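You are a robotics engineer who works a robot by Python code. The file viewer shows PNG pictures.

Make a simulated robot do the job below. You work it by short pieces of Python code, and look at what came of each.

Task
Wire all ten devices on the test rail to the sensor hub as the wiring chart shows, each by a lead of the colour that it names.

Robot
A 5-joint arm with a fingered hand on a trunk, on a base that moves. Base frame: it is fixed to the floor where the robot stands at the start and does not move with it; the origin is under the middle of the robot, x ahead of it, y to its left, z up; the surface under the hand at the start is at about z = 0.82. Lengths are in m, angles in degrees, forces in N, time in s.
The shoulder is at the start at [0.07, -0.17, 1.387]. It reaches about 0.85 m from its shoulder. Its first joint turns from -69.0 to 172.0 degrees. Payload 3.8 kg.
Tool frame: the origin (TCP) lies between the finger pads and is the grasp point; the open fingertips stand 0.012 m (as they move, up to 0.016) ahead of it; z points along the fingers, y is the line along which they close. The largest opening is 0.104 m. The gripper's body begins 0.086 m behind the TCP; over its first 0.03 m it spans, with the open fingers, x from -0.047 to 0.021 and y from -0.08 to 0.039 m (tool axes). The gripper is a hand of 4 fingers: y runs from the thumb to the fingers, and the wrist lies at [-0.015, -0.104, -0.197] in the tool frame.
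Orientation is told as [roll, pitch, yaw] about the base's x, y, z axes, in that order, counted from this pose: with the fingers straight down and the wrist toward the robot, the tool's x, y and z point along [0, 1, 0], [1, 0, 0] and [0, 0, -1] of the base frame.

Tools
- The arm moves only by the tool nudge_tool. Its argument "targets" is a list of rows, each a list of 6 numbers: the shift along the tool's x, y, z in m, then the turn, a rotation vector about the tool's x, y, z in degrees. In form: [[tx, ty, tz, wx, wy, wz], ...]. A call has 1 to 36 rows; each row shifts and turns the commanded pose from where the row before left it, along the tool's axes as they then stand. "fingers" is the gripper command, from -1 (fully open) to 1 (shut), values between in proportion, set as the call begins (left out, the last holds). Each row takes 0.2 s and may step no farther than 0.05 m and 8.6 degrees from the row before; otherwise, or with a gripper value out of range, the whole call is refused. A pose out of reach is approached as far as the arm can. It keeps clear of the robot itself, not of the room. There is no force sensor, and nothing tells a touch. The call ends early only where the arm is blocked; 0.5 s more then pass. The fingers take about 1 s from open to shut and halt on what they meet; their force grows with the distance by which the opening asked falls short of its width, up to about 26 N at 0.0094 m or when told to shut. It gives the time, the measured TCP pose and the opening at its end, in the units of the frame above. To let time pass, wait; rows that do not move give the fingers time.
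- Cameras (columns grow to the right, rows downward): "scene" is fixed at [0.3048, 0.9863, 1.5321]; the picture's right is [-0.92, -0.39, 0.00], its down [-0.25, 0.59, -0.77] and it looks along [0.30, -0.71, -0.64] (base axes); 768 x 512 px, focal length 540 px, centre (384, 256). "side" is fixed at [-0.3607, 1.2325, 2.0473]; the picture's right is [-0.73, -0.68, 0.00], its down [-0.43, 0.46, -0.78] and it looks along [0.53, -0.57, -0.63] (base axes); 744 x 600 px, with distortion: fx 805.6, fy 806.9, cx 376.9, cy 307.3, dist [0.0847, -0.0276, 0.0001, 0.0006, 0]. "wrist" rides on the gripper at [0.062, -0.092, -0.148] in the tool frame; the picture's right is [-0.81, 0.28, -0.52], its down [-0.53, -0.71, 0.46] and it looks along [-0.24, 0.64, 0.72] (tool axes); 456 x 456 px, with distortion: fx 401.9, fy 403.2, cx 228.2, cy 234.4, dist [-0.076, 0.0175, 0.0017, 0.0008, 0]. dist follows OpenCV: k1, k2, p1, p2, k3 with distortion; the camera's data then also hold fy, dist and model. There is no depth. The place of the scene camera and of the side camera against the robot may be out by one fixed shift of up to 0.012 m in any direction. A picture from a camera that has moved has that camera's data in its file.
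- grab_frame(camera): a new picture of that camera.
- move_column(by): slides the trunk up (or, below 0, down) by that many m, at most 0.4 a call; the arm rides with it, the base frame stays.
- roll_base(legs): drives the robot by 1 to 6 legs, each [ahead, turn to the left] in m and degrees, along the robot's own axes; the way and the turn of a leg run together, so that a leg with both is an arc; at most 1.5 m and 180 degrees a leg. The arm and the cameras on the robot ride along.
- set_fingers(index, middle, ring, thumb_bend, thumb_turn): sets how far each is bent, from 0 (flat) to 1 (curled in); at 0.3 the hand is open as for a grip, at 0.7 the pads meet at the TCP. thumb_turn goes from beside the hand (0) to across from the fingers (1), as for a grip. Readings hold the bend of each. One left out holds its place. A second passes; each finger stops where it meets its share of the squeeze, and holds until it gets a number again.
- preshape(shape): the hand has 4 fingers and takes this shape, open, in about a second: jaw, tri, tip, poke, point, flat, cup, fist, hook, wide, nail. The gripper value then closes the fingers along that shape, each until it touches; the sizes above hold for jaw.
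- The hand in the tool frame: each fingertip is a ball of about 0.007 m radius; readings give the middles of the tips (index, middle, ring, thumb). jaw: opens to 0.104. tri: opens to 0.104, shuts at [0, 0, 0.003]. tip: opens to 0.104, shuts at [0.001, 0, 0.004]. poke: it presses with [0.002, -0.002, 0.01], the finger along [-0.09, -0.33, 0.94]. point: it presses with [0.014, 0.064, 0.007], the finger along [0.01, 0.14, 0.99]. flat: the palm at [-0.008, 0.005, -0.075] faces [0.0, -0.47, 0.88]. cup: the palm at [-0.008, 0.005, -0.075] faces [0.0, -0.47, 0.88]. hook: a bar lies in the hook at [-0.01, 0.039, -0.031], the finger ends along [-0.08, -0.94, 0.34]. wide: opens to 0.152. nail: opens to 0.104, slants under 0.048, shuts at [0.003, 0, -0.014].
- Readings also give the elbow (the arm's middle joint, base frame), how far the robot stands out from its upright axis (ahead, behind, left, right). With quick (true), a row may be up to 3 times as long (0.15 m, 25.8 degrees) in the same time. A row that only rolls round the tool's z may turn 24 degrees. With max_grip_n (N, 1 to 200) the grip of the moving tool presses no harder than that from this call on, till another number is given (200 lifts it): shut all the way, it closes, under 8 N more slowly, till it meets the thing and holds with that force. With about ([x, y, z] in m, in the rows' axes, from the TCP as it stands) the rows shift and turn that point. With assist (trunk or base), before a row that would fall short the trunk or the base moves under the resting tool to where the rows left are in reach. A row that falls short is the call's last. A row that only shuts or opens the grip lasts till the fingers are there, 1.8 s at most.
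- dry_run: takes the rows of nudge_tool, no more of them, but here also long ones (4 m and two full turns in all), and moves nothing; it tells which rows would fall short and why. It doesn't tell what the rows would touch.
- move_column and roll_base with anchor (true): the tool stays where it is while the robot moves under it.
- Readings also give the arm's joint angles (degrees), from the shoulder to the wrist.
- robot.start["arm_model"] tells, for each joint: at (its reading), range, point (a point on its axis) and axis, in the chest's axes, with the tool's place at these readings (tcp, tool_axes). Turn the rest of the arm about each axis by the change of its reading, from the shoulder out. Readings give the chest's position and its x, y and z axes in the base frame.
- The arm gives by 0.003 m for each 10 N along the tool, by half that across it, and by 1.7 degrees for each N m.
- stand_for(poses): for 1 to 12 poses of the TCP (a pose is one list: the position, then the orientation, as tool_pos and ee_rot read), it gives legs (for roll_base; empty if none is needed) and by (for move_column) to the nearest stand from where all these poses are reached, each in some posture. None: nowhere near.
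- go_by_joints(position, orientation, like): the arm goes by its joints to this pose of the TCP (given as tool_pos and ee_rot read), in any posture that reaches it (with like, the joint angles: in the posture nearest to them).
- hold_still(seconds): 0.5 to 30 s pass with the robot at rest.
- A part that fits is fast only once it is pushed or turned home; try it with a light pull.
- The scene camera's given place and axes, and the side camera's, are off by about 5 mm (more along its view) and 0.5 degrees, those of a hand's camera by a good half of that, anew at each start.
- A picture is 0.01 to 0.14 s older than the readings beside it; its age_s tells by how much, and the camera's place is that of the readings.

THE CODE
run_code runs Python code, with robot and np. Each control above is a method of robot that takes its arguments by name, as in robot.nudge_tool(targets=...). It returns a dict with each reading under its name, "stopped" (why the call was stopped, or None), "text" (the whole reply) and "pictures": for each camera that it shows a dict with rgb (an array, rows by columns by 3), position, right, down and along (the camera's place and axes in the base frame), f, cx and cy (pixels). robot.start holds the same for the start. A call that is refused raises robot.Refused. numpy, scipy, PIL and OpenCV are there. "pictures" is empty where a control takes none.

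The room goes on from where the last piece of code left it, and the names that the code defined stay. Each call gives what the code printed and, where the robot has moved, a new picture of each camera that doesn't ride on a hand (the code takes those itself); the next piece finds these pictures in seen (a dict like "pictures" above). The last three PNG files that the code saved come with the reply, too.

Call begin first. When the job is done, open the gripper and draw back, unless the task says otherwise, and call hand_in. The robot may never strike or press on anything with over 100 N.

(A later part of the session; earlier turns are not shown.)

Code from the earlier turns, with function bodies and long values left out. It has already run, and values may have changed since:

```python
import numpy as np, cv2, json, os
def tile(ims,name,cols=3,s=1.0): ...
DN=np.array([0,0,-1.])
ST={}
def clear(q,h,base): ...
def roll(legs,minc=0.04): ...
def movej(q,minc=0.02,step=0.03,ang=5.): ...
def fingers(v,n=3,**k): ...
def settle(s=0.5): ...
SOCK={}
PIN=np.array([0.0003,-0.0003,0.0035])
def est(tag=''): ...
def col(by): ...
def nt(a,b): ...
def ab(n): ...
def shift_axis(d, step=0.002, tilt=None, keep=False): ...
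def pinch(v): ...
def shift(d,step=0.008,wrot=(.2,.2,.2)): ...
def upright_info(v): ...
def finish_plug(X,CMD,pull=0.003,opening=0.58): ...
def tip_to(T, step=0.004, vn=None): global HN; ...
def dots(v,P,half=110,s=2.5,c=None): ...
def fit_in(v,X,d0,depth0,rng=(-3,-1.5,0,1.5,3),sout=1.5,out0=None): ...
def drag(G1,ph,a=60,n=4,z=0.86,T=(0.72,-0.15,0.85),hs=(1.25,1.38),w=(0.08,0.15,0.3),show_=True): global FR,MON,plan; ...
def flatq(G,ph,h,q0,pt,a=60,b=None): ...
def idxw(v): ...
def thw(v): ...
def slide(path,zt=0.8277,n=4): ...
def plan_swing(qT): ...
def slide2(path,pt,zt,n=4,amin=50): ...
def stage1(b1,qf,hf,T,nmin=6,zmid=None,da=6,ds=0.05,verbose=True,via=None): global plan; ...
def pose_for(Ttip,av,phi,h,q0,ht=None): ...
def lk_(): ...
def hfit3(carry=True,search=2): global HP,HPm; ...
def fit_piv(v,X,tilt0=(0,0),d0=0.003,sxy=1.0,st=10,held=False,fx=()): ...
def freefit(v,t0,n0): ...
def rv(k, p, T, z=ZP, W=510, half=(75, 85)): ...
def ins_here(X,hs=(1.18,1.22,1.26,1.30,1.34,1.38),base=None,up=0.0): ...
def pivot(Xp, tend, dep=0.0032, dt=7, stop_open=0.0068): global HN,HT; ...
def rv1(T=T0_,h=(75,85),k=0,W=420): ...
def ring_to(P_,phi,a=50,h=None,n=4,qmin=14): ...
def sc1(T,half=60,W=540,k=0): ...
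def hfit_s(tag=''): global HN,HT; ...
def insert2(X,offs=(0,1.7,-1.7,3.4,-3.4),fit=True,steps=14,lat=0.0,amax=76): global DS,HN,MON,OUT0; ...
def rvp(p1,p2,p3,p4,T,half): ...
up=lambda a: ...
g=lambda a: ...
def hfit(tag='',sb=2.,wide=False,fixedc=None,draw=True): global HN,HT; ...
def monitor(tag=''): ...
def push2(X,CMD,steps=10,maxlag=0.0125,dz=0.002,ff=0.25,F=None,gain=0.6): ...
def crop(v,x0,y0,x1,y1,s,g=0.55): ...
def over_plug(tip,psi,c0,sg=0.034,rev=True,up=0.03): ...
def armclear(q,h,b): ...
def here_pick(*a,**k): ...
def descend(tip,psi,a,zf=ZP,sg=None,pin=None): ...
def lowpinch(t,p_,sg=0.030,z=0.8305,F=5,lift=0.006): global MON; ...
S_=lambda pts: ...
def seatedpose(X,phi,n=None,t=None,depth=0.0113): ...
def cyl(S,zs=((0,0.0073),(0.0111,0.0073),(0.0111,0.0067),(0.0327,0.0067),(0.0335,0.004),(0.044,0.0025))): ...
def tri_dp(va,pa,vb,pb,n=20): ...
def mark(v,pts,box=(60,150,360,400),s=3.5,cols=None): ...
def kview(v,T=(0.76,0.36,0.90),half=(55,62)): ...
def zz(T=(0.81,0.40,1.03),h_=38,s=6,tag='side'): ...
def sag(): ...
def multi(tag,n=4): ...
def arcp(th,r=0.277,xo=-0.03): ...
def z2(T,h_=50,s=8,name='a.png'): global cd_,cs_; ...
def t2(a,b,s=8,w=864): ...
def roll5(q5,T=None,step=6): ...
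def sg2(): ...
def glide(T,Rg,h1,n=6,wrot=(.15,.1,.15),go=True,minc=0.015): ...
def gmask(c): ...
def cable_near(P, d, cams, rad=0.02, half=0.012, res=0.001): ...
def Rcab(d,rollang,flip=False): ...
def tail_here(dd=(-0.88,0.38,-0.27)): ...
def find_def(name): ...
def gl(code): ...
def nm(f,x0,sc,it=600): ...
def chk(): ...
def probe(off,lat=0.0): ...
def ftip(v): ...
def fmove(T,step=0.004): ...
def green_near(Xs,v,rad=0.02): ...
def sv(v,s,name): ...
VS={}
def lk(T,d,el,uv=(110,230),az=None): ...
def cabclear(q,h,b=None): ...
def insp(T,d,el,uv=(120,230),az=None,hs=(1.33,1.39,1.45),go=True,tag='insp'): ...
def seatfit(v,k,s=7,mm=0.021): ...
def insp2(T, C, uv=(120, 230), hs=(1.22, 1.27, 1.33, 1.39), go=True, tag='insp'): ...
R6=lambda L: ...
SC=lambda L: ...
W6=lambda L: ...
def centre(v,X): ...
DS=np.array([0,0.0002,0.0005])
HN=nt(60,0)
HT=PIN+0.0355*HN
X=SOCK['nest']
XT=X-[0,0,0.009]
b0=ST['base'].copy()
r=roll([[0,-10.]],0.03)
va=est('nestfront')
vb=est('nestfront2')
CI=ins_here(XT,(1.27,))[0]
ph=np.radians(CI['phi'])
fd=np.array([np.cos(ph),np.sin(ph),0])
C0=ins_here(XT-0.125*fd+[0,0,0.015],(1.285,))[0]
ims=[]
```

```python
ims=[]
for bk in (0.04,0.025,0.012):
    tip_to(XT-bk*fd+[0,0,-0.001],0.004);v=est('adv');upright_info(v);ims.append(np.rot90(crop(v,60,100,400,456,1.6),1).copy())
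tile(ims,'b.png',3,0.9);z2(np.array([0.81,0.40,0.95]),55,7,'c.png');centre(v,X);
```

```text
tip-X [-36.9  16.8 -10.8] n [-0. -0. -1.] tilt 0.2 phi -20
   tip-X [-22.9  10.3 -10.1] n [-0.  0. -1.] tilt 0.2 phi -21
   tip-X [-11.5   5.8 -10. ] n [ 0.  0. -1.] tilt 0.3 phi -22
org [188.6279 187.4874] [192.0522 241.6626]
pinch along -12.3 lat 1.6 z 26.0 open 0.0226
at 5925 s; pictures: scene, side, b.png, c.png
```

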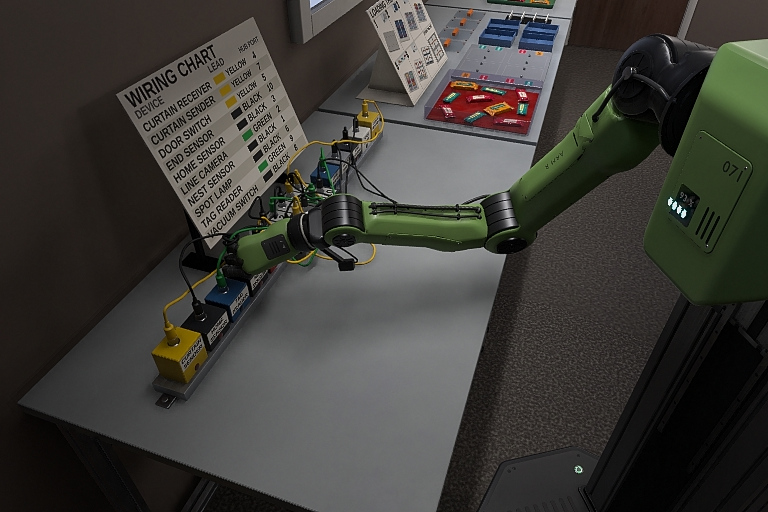

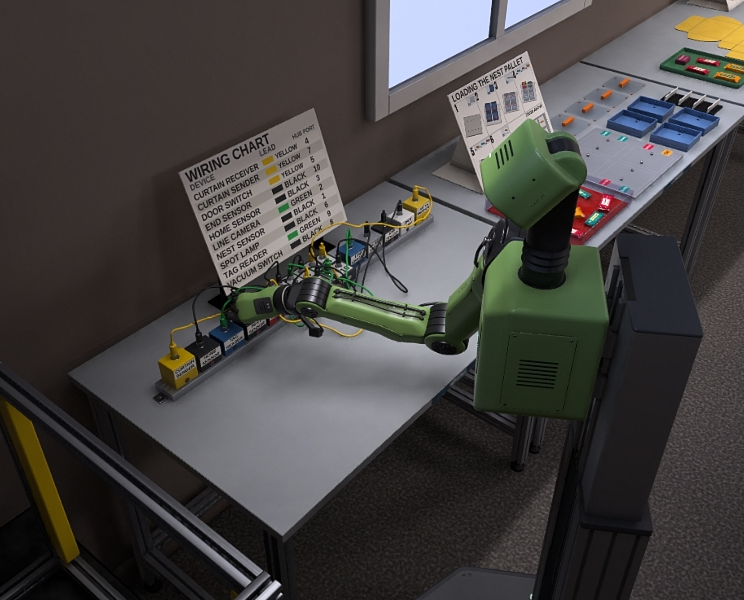

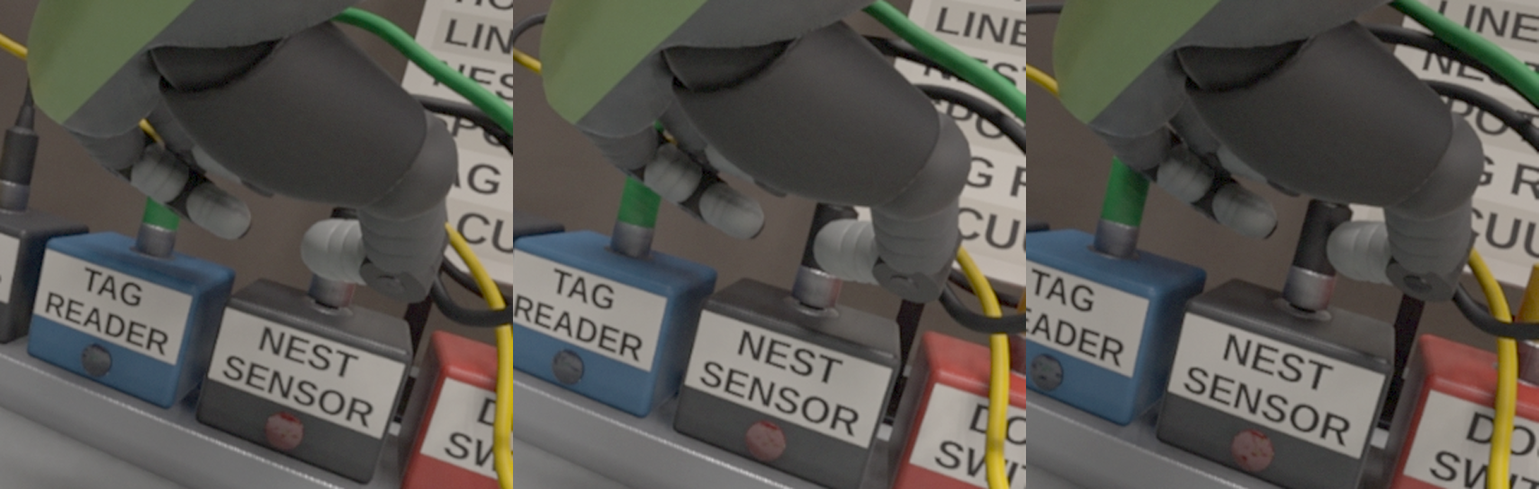

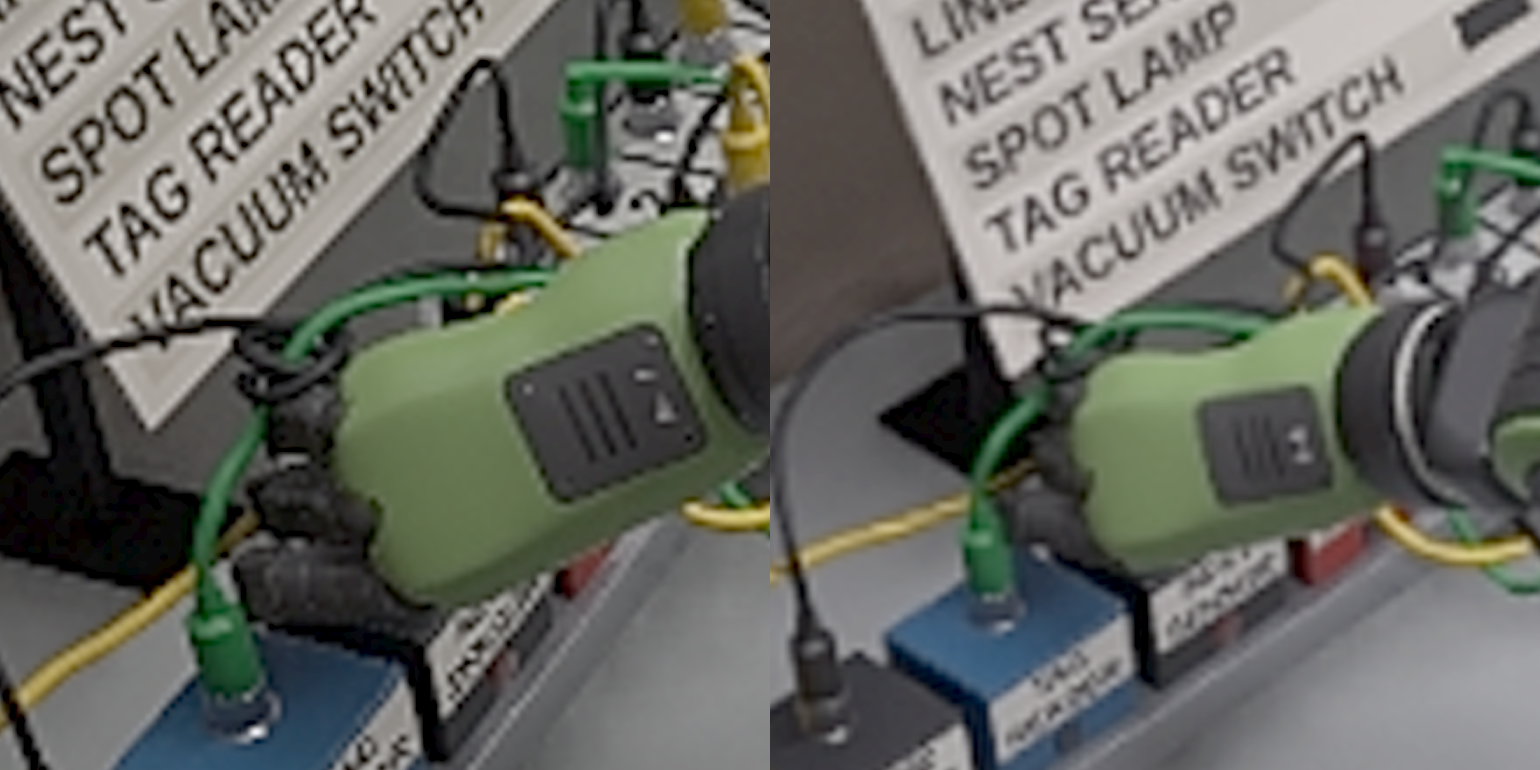

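```python
f_,l_,d=centre(v,X)
for k in range(2):
    e=X-(0.005 if k==0 else 0.0010)*f_-0.0000*l_+[0,0,0.0275]-pinch(v);shift_axis(e,0.002);settle();v=est('round');f_,l_,d=centre(v,X)
im=seatfit(v,'nest');MON=[cv2.resize(im,(560,560)),cv2.resize(dots(v,pinch(v)),(560,560))];tile(MON,'a.png',2,1.2)
```

```text
pinch along -12.3 lat 1.6 z 26.0 open 0.0226
pinch along -4.7 lat -2.7 z 28.4 open 0.0236
pinch along -1.6 lat 0.3 z 26.5 open 0.0227
nest depth 7.8 lat 0.8 sc 0.20 dist 0.18
at 5929 s; pictures: scene, side, a.png
```

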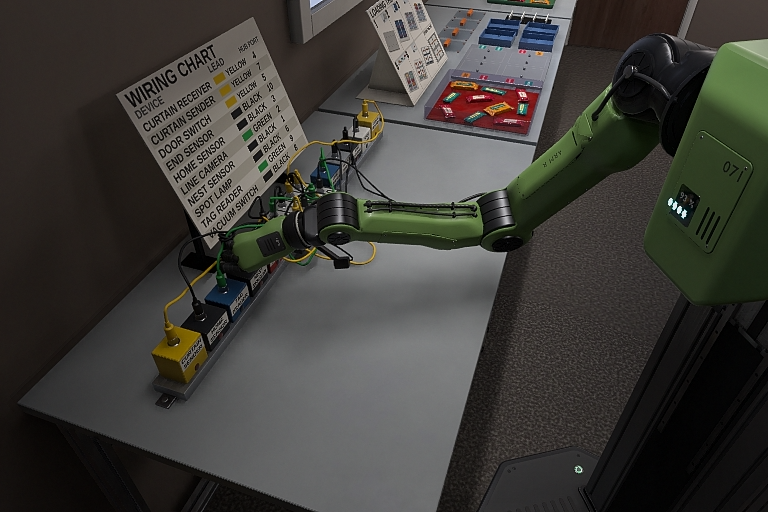

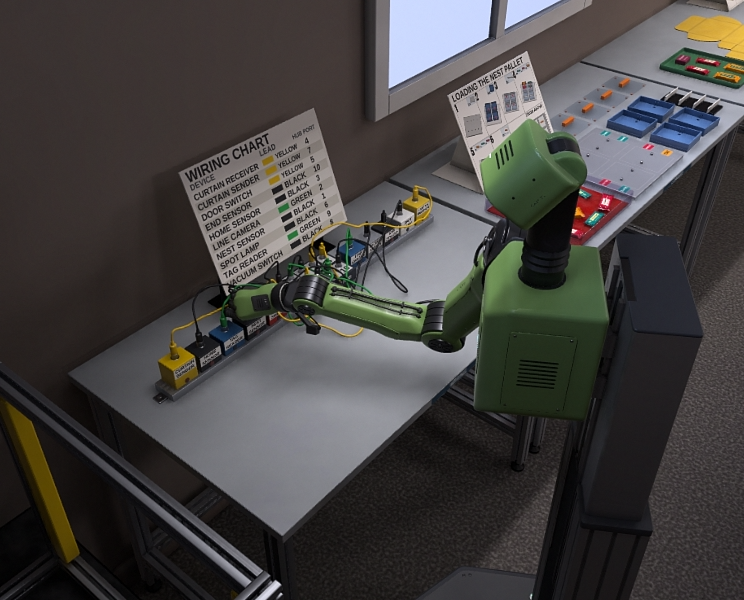

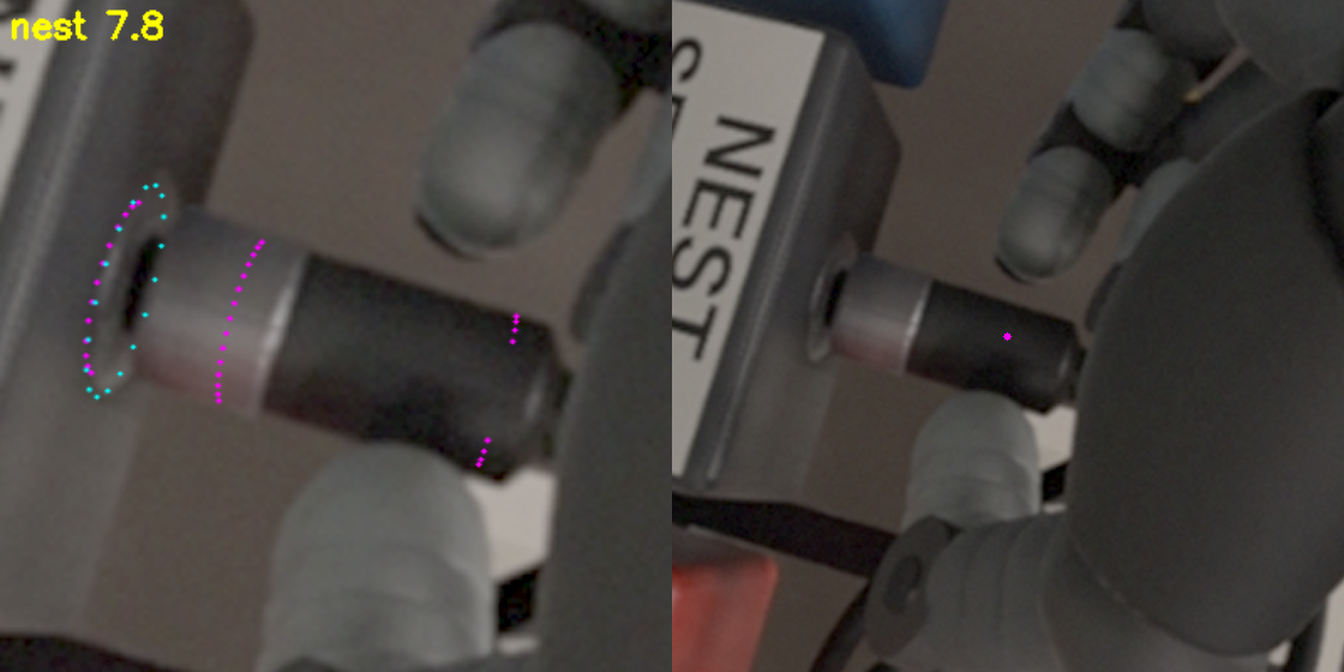

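```python
e=X-0.0008*f_-0.0004*l_+[0,0,0.0278]-pinch(v);shift_axis(e,0.001);settle();v=est('round');f_,l_,d=centre(v,X)
P_before=v['Pm'].copy()
fingers(1.0,7,max_grip_n=5);settle();v=est('shut');centre(v,X);print('moved',np.round((v['Pm']-P_before)*1000,1),np.round(np.array(v['tips'])[[0,3]]*1000,1).tolist())
F=fit_in(v,X,DS,0.008,sout=3);print('depth %.1f'%(F['depth']*1000),np.round(F['tilt'],1),'s %.1f'%(F['s']*1000),F['score'])
MON=[cv2.resize(dots(v,pinch(v)),(560,560)),cv2.resize(F['im'],(560,560))];tile(MON,'a.png',2,1.1)
```

```text
pinch along -1.3 lat -1.2 z 27.4 open 0.0234
pinch along -1.8 lat -0.5 z 28.4 open 0.0104
moved [0.3 0.2 0.4] [[3.0, 11.2, -14.5], [2.8, -13.1, -15.0]]
depth 9.0 [ 7.1 -1.9] s 36.9 0.1937495713317276
at 5933 s; pictures: scene, side, a.png
```

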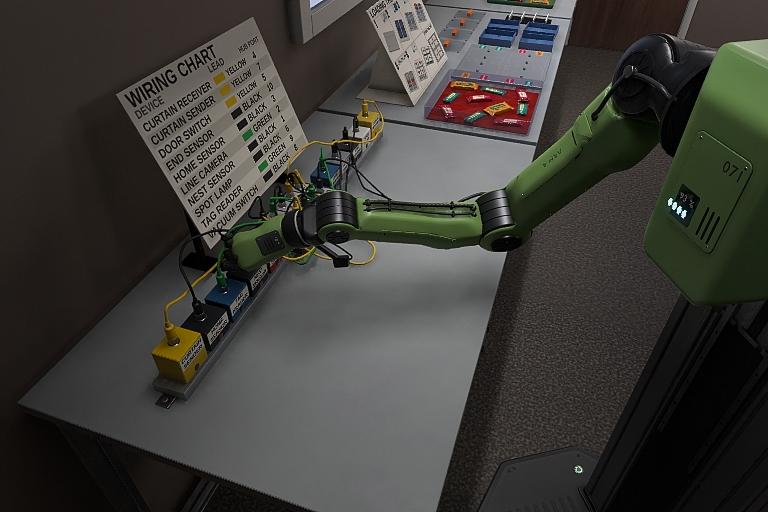

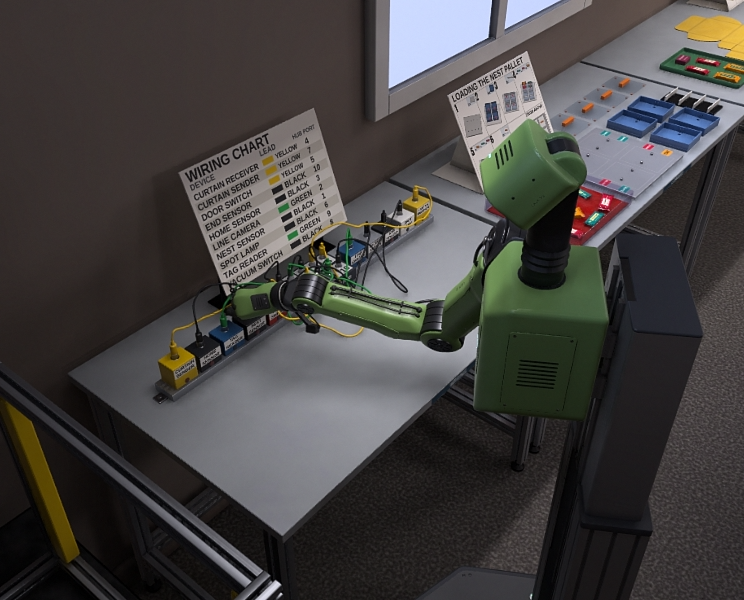

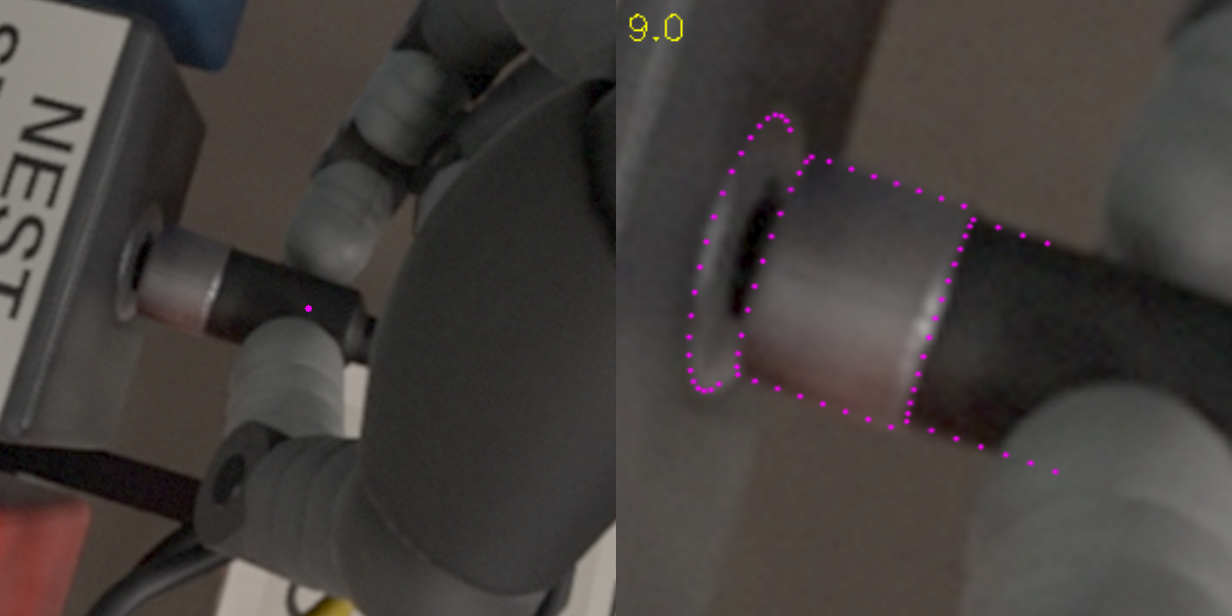

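```python
for Fg in (11,20):
    fingers(1.0,3,max_grip_n=Fg);settle();v=est('firm');centre(v,X)
    F=fit_in(v,X,DS,0.008,sout=1.5);print('depth %.1f'%(F['depth']*1000),np.round(F['tilt'],1),'s %.1f'%(F['s']*1000),F['score'])
    if ST['r']['opening']<0.006: break
MON=[cv2.resize(dots(v,pinch(v)),(560,560)),cv2.resize(F['im'],(560,560))];tile(MON,'a.png',2,1.1)
```

```text
pinch along -1.5 lat 0.5 z 27.1 open 0.0096
depth 8.4 [ 2.3 -2.5] s 35.4 0.19477113410413102
pinch along -1.0 lat -0.6 z 26.8 open 0.0093
depth 8.5 [ 2.  -3.2] s 35.2 0.19471968880131238
at 5936 s; pictures: scene, side, a.png
```

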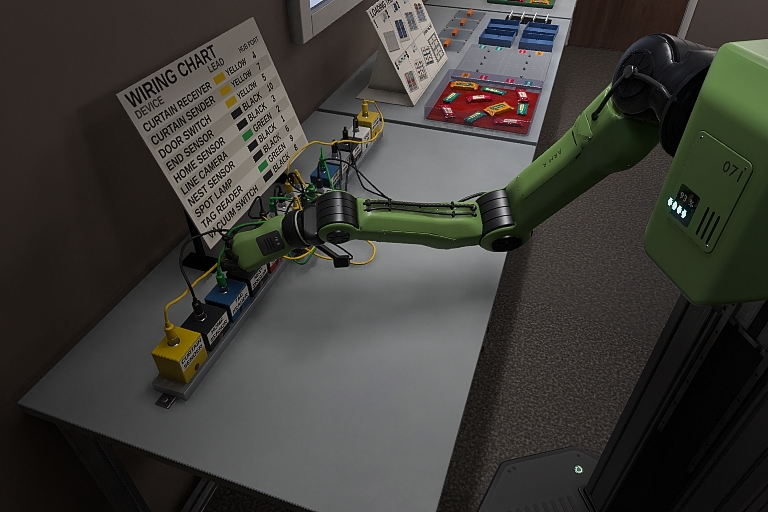

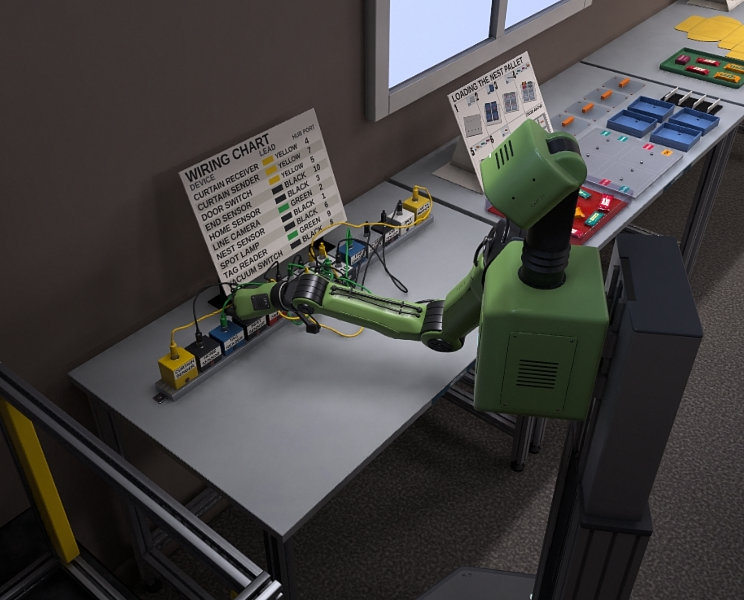

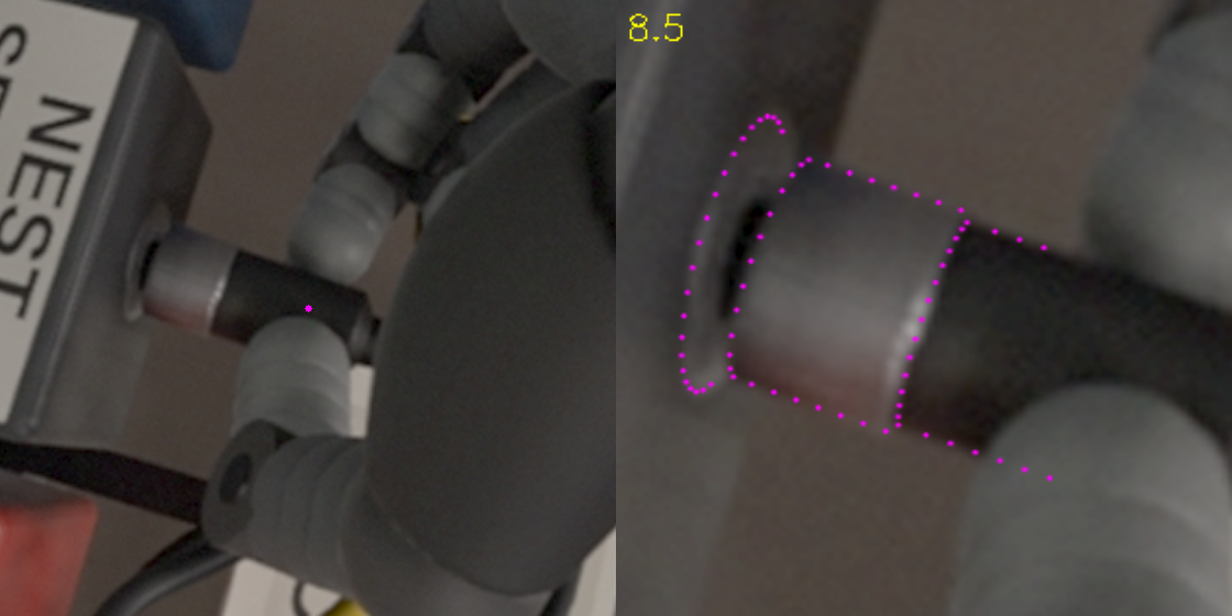

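```python
HT=v['Rm'].T@(X-[0,0,F['depth']]-v['Pm']);HN=v['Rm'].T@DN;HT0,HN0=HT.copy(),HN.copy();print(HT,ab(HN))
CMD=v['Pm'].copy();MON=[F['im']];F,CMD=push2(X,CMD,8,F=F)
```

```text
[0.0331 0.0006 0.005 ] (np.float64(60.03852891428197), np.float64(0.21852443846947747))
push 0 model tip [ 0.4  1.4 -8.9] | depth 8.8 tilt [ 3.4 -0.5] s 36.1 lag [0.8 0.6 1.6] open 0.0093 sc 0.20 
push 1 model tip [-0.3  1.2 -9.7] | depth 9.3 tilt [ 0.5 -0.2] s 35.8 lag [1.2 0.7 2.9] open 0.0093 sc 0.20 
push 2 model tip [ -0.8   1.4 -10.4] | depth 9.7 tilt [ 0.6 -0.7] s 35.7 lag [1.  1.2 4.2] open 0.0089 sc 0.20 
push 3 model tip [ -0.9   1.1 -11.3] | depth 9.9 tilt [-1.2 -0.8] s 35.1 lag [1.2 1.2 5.3] open 0.0088 sc 0.20 
push 4 model tip [ -1.   1. -12.] | depth 10.2 tilt [-2.  -1.1] s 34.7 lag [0.9 1.2 6.7] open 0.0088 sc 0.19 
push 5 model tip [ -0.7   1.6 -13. ] | depth 11.1 tilt [1.6 0.3] s 35.1 lag [0.8 2.  7.6] open 0.0089 sc 0.20
at 5945 s; pictures: scene, side, a.png
```

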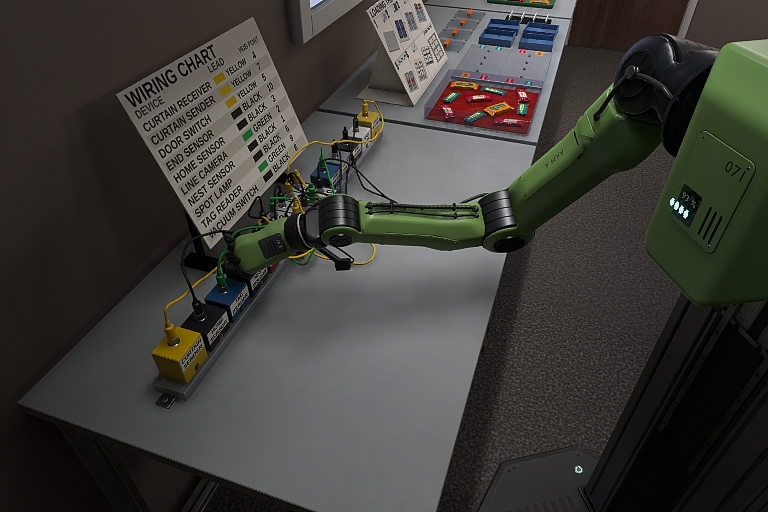

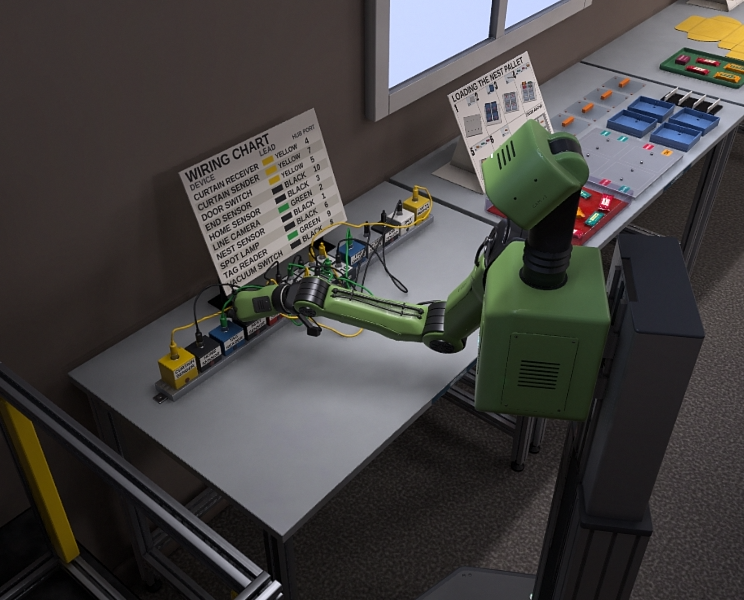

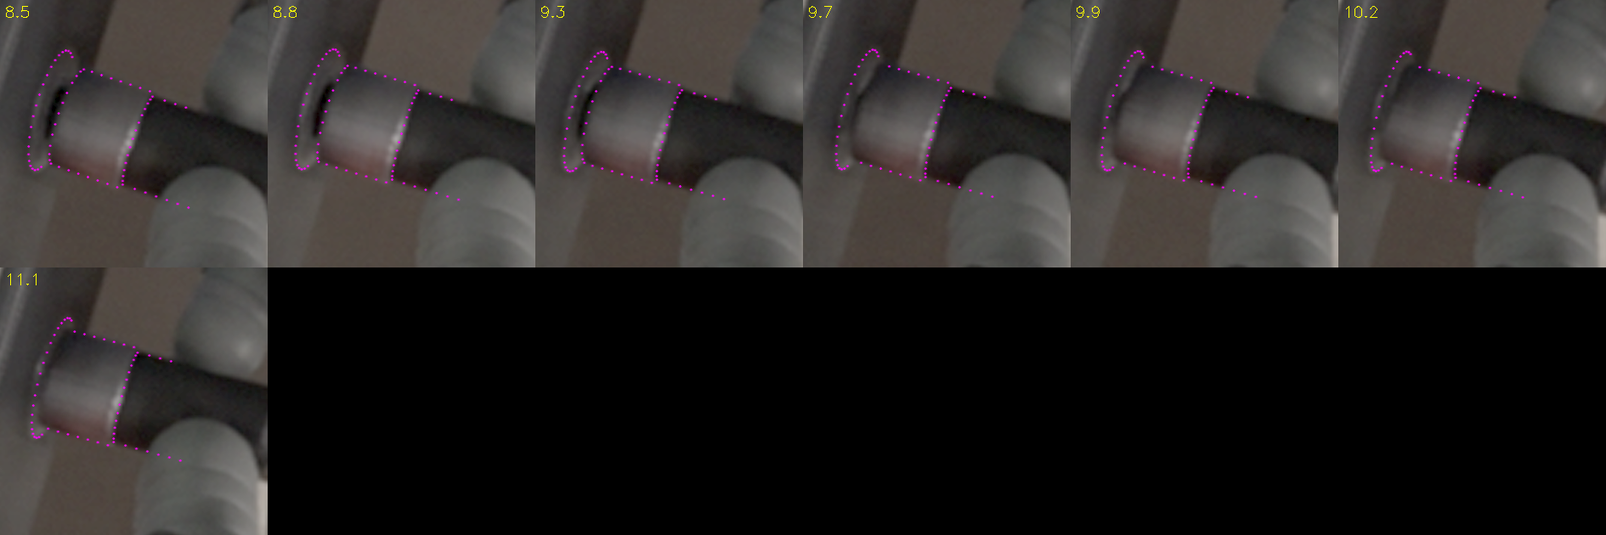

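```python
MON=[F['im']]
for k in range(2): F,CMD=push2(X,CMD,1,dz=0.0015,F=F)
tile(MON,'a.png',3,1.5)
```

```text
push 0 model tip [ -1.    1.9 -14.1] | depth 11.6 tilt [2.6 1.3] s 34.6 lag [1.1 2.8 8. ] open 0.0089 sc 0.20 
push 0 model tip [ -2.1   1.5 -14.6] | depth 11.4 tilt [-2.  1.] s 33.9 lag [0.7 2.9 9. ] open 0.0089 sc 0.20
at 5947 s; pictures: scene, side, a.png
```

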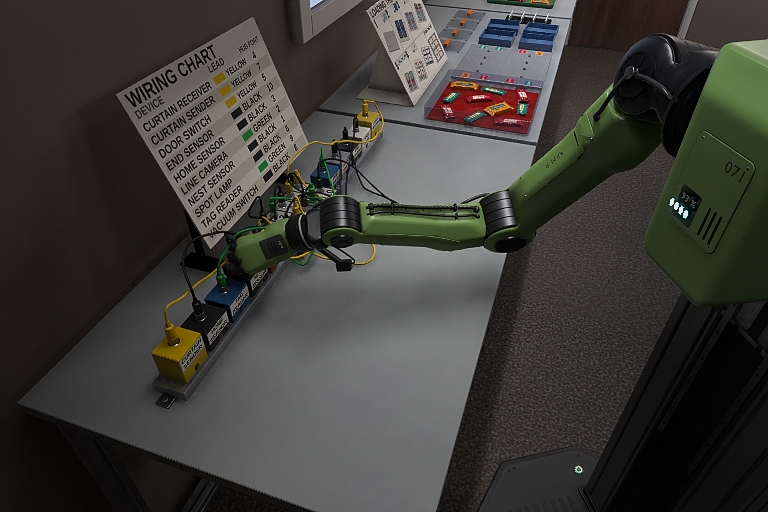

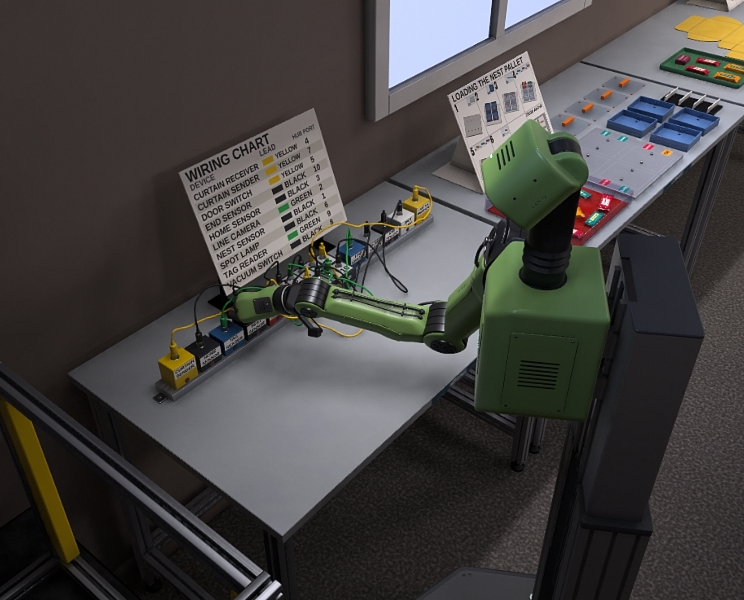

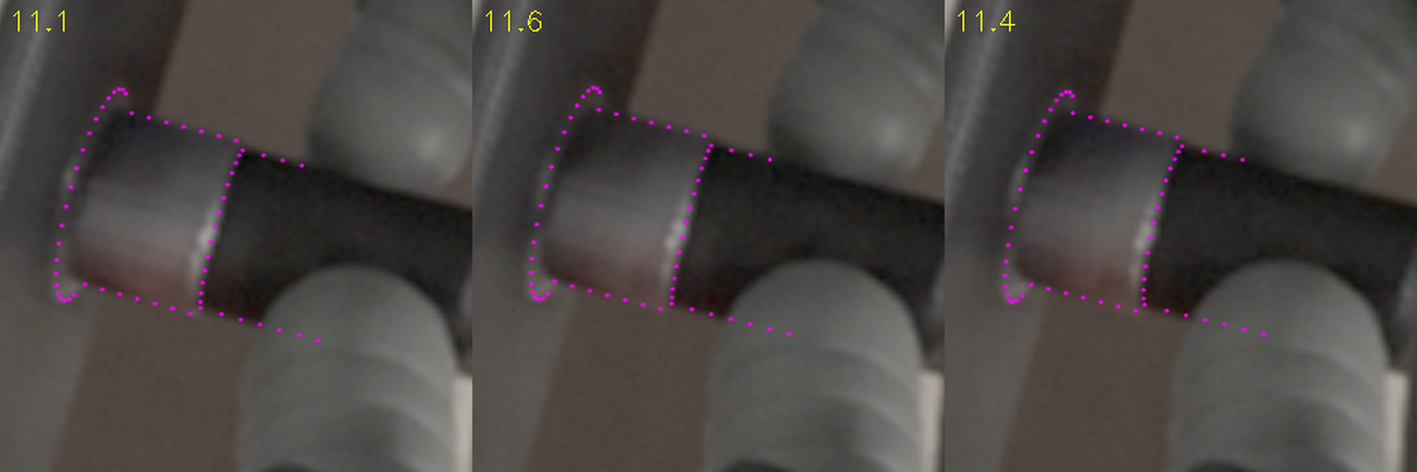

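```python
MON=[];F=finish_plug(X,CMD,pull=0.0015,opening=0.6);tile(MON,'a.png',3,1.4)
ims=[]
for d_ in (-0.010*fd+[0,0,0.001],-0.015*fd+[0,0,0.001],-0.02*fd):
    r=shift_axis(d_,0.003);settle();v=est();ims.append(np.rot90(crop(v,60,100,400,456,1.6),1).copy());print(r['stopped'])
tile(ims,'b.png',3,0.9);z2(np.array([0.80,0.40,0.94]),55,7,'c.png')
```

```text
pull: depth 11.4 -> 11.1 lag [0.8 0.8 1. ]
released depth 10.2 [1.8 1.5] 0.0202
None
None
None
org [194.4608 193.3762] [195.4211 247.1736]
at 5960 s; pictures: scene, side, a.png, b.png, c.png
```

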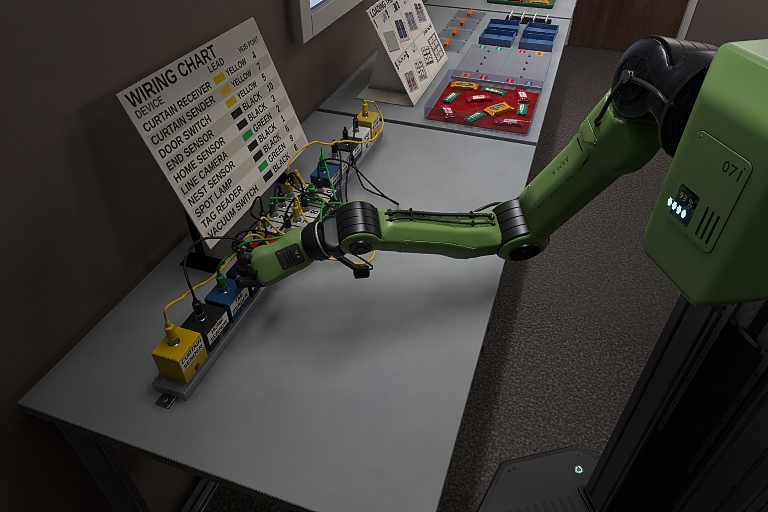

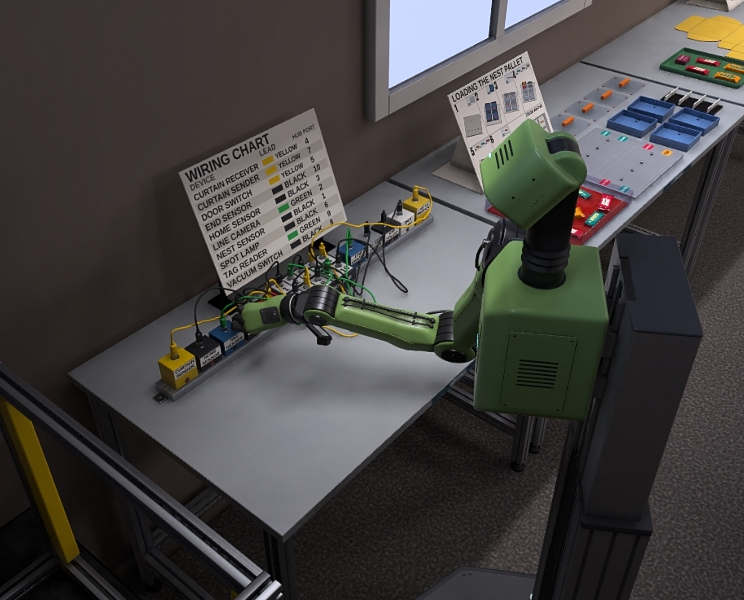

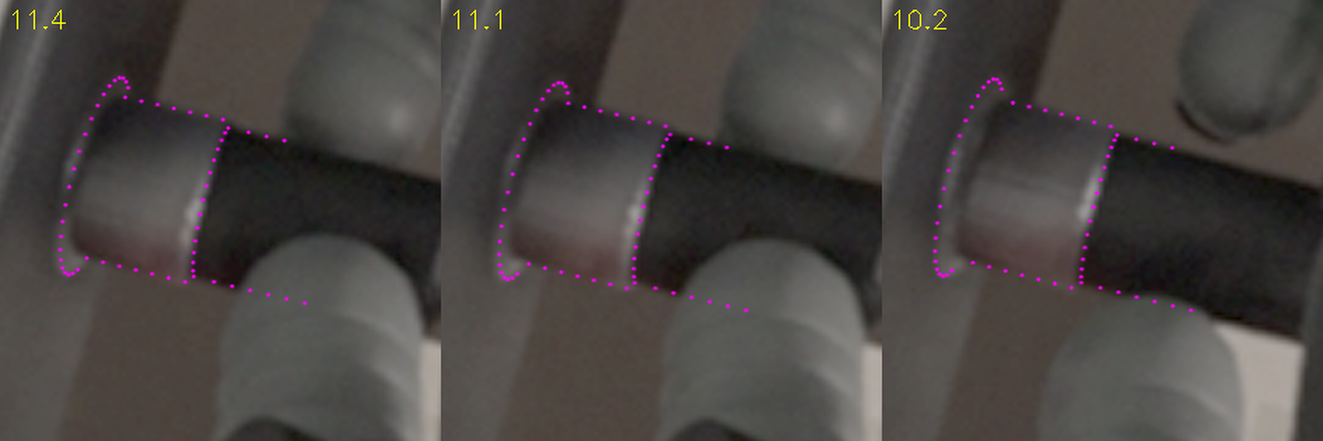

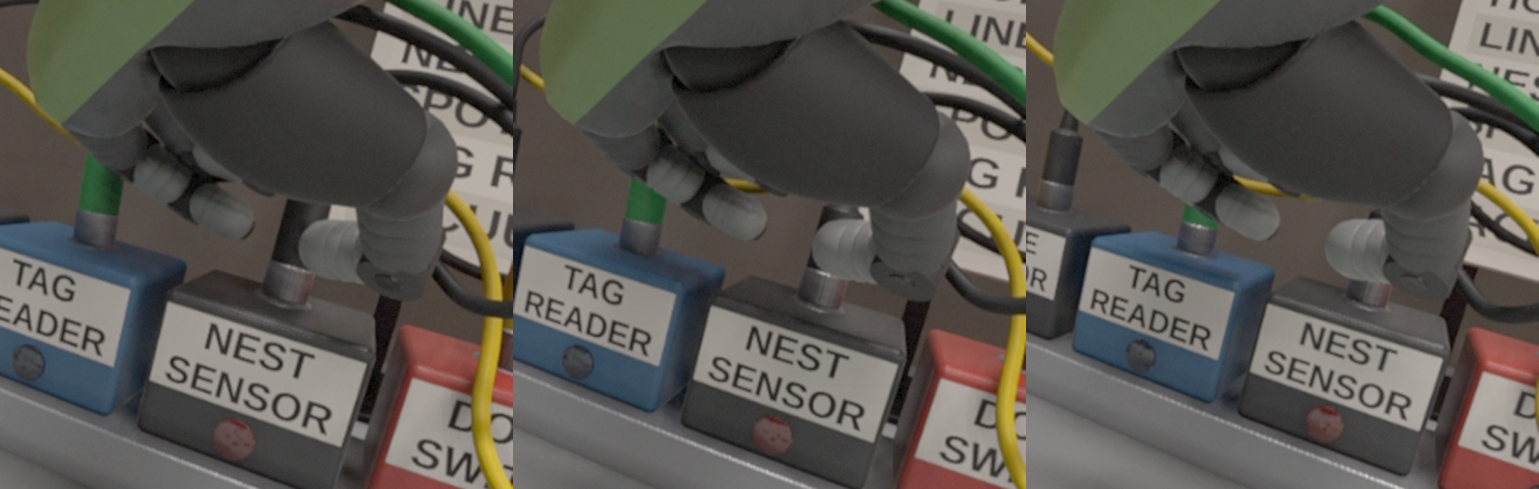

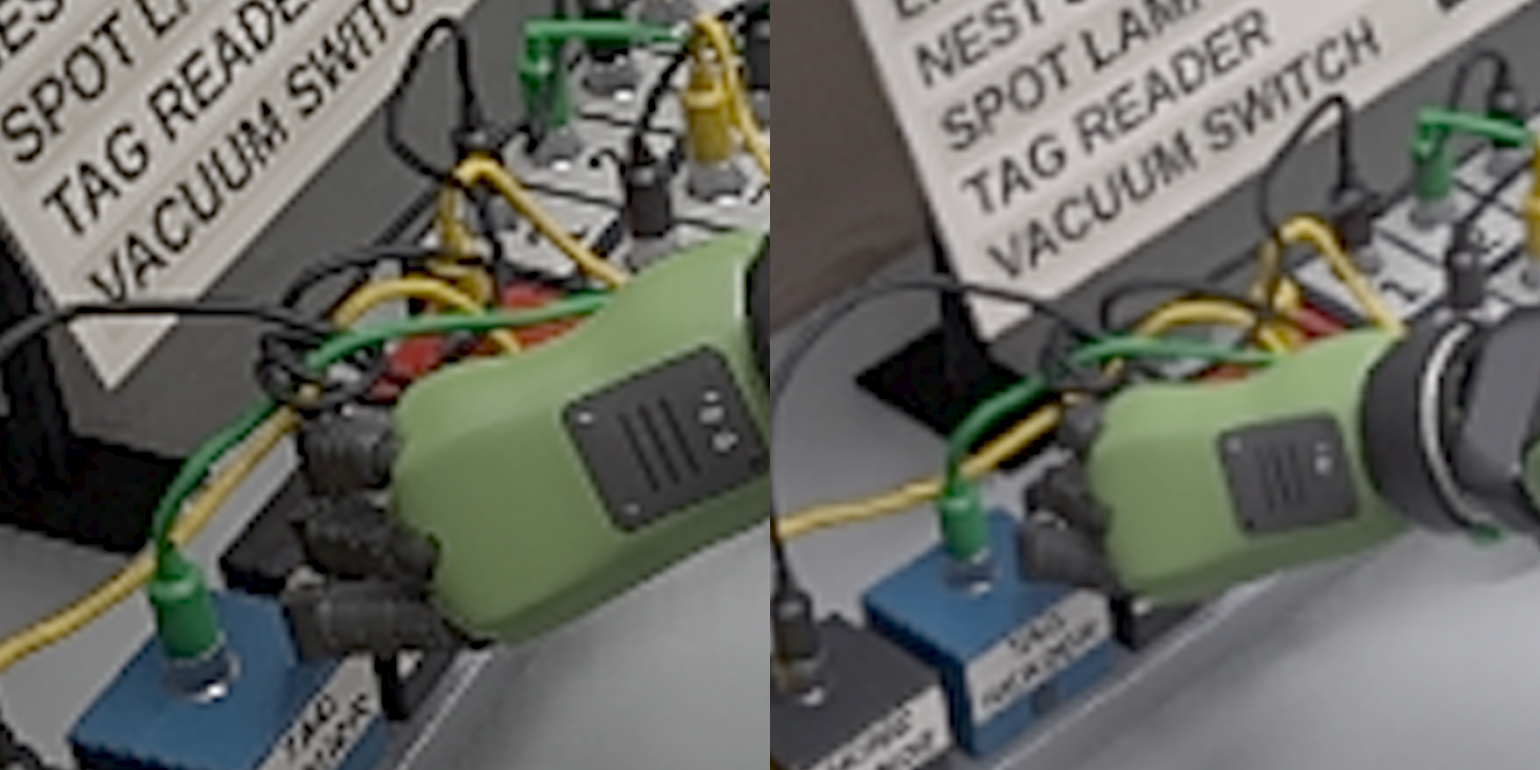

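```python
HN=nt(60,0);HT=PIN+0.0355*HN
shift_axis(-0.03*fd,0.005);settle();shift_axis(-0.04*fd+[0,0,0.005],0.006);settle();v=est();print(v['position'],clear(ST['q'],ST['h'],ST['base']))
col(0.900-v['position'][2]);settle();v=est('level');print(v['position'],clear(ST['q'],ST['h'],ST['base']),np.round(pinch(v),3))
VS['lv1']=v
cv2.imwrite('a.png',cv2.cvtColor(np.rot90(crop(v,140,120,380,456,4.4),1).copy(),cv2.COLOR_RGB2BGR))
shift([0,0.035,0],0.008);settle();w=est('level2');VS['lv2']=w
cv2.imwrite('b.png',cv2.cvtColor(np.rot90(crop(w,140,120,380,456,4.4),1).copy(),cv2.COLOR_RGB2BGR))
for x in (v,w):
    for k in ('sender','home','tag','nest','door'): seatfit(x,k)
```

```text
[0.5583 0.3824 0.9312] 0.06197510631854392
[0.5589 0.3823 0.9003] 0.036160039569851324 [0.719 0.438 0.884]
sender depth 14.8 lat -2.0 sc 0.07 dist 0.33
home depth 14.3 lat 2.0 sc 0.10 dist 0.30
tag depth 16.0 lat -0.8 sc 0.09 dist 0.28
nest depth 9.5 lat -1.2 sc 0.23 dist 0.27
door depth 16.0 lat 2.0 sc 0.04 dist 0.28
sender depth 15.8 lat 0.4 sc 0.11 dist 0.31
home depth 15.0 lat 0.0 sc 0.08 dist 0.28
tag depth 15.5 lat 1.6 sc 0.08 dist 0.27
nest depth 16.0 lat 2.0 sc 0.04 dist 0.27
door depth 16.0 lat 2.0 sc 0.04 dist 0.29
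at 5968 s; pictures: scene, side, a.png, b.png
```

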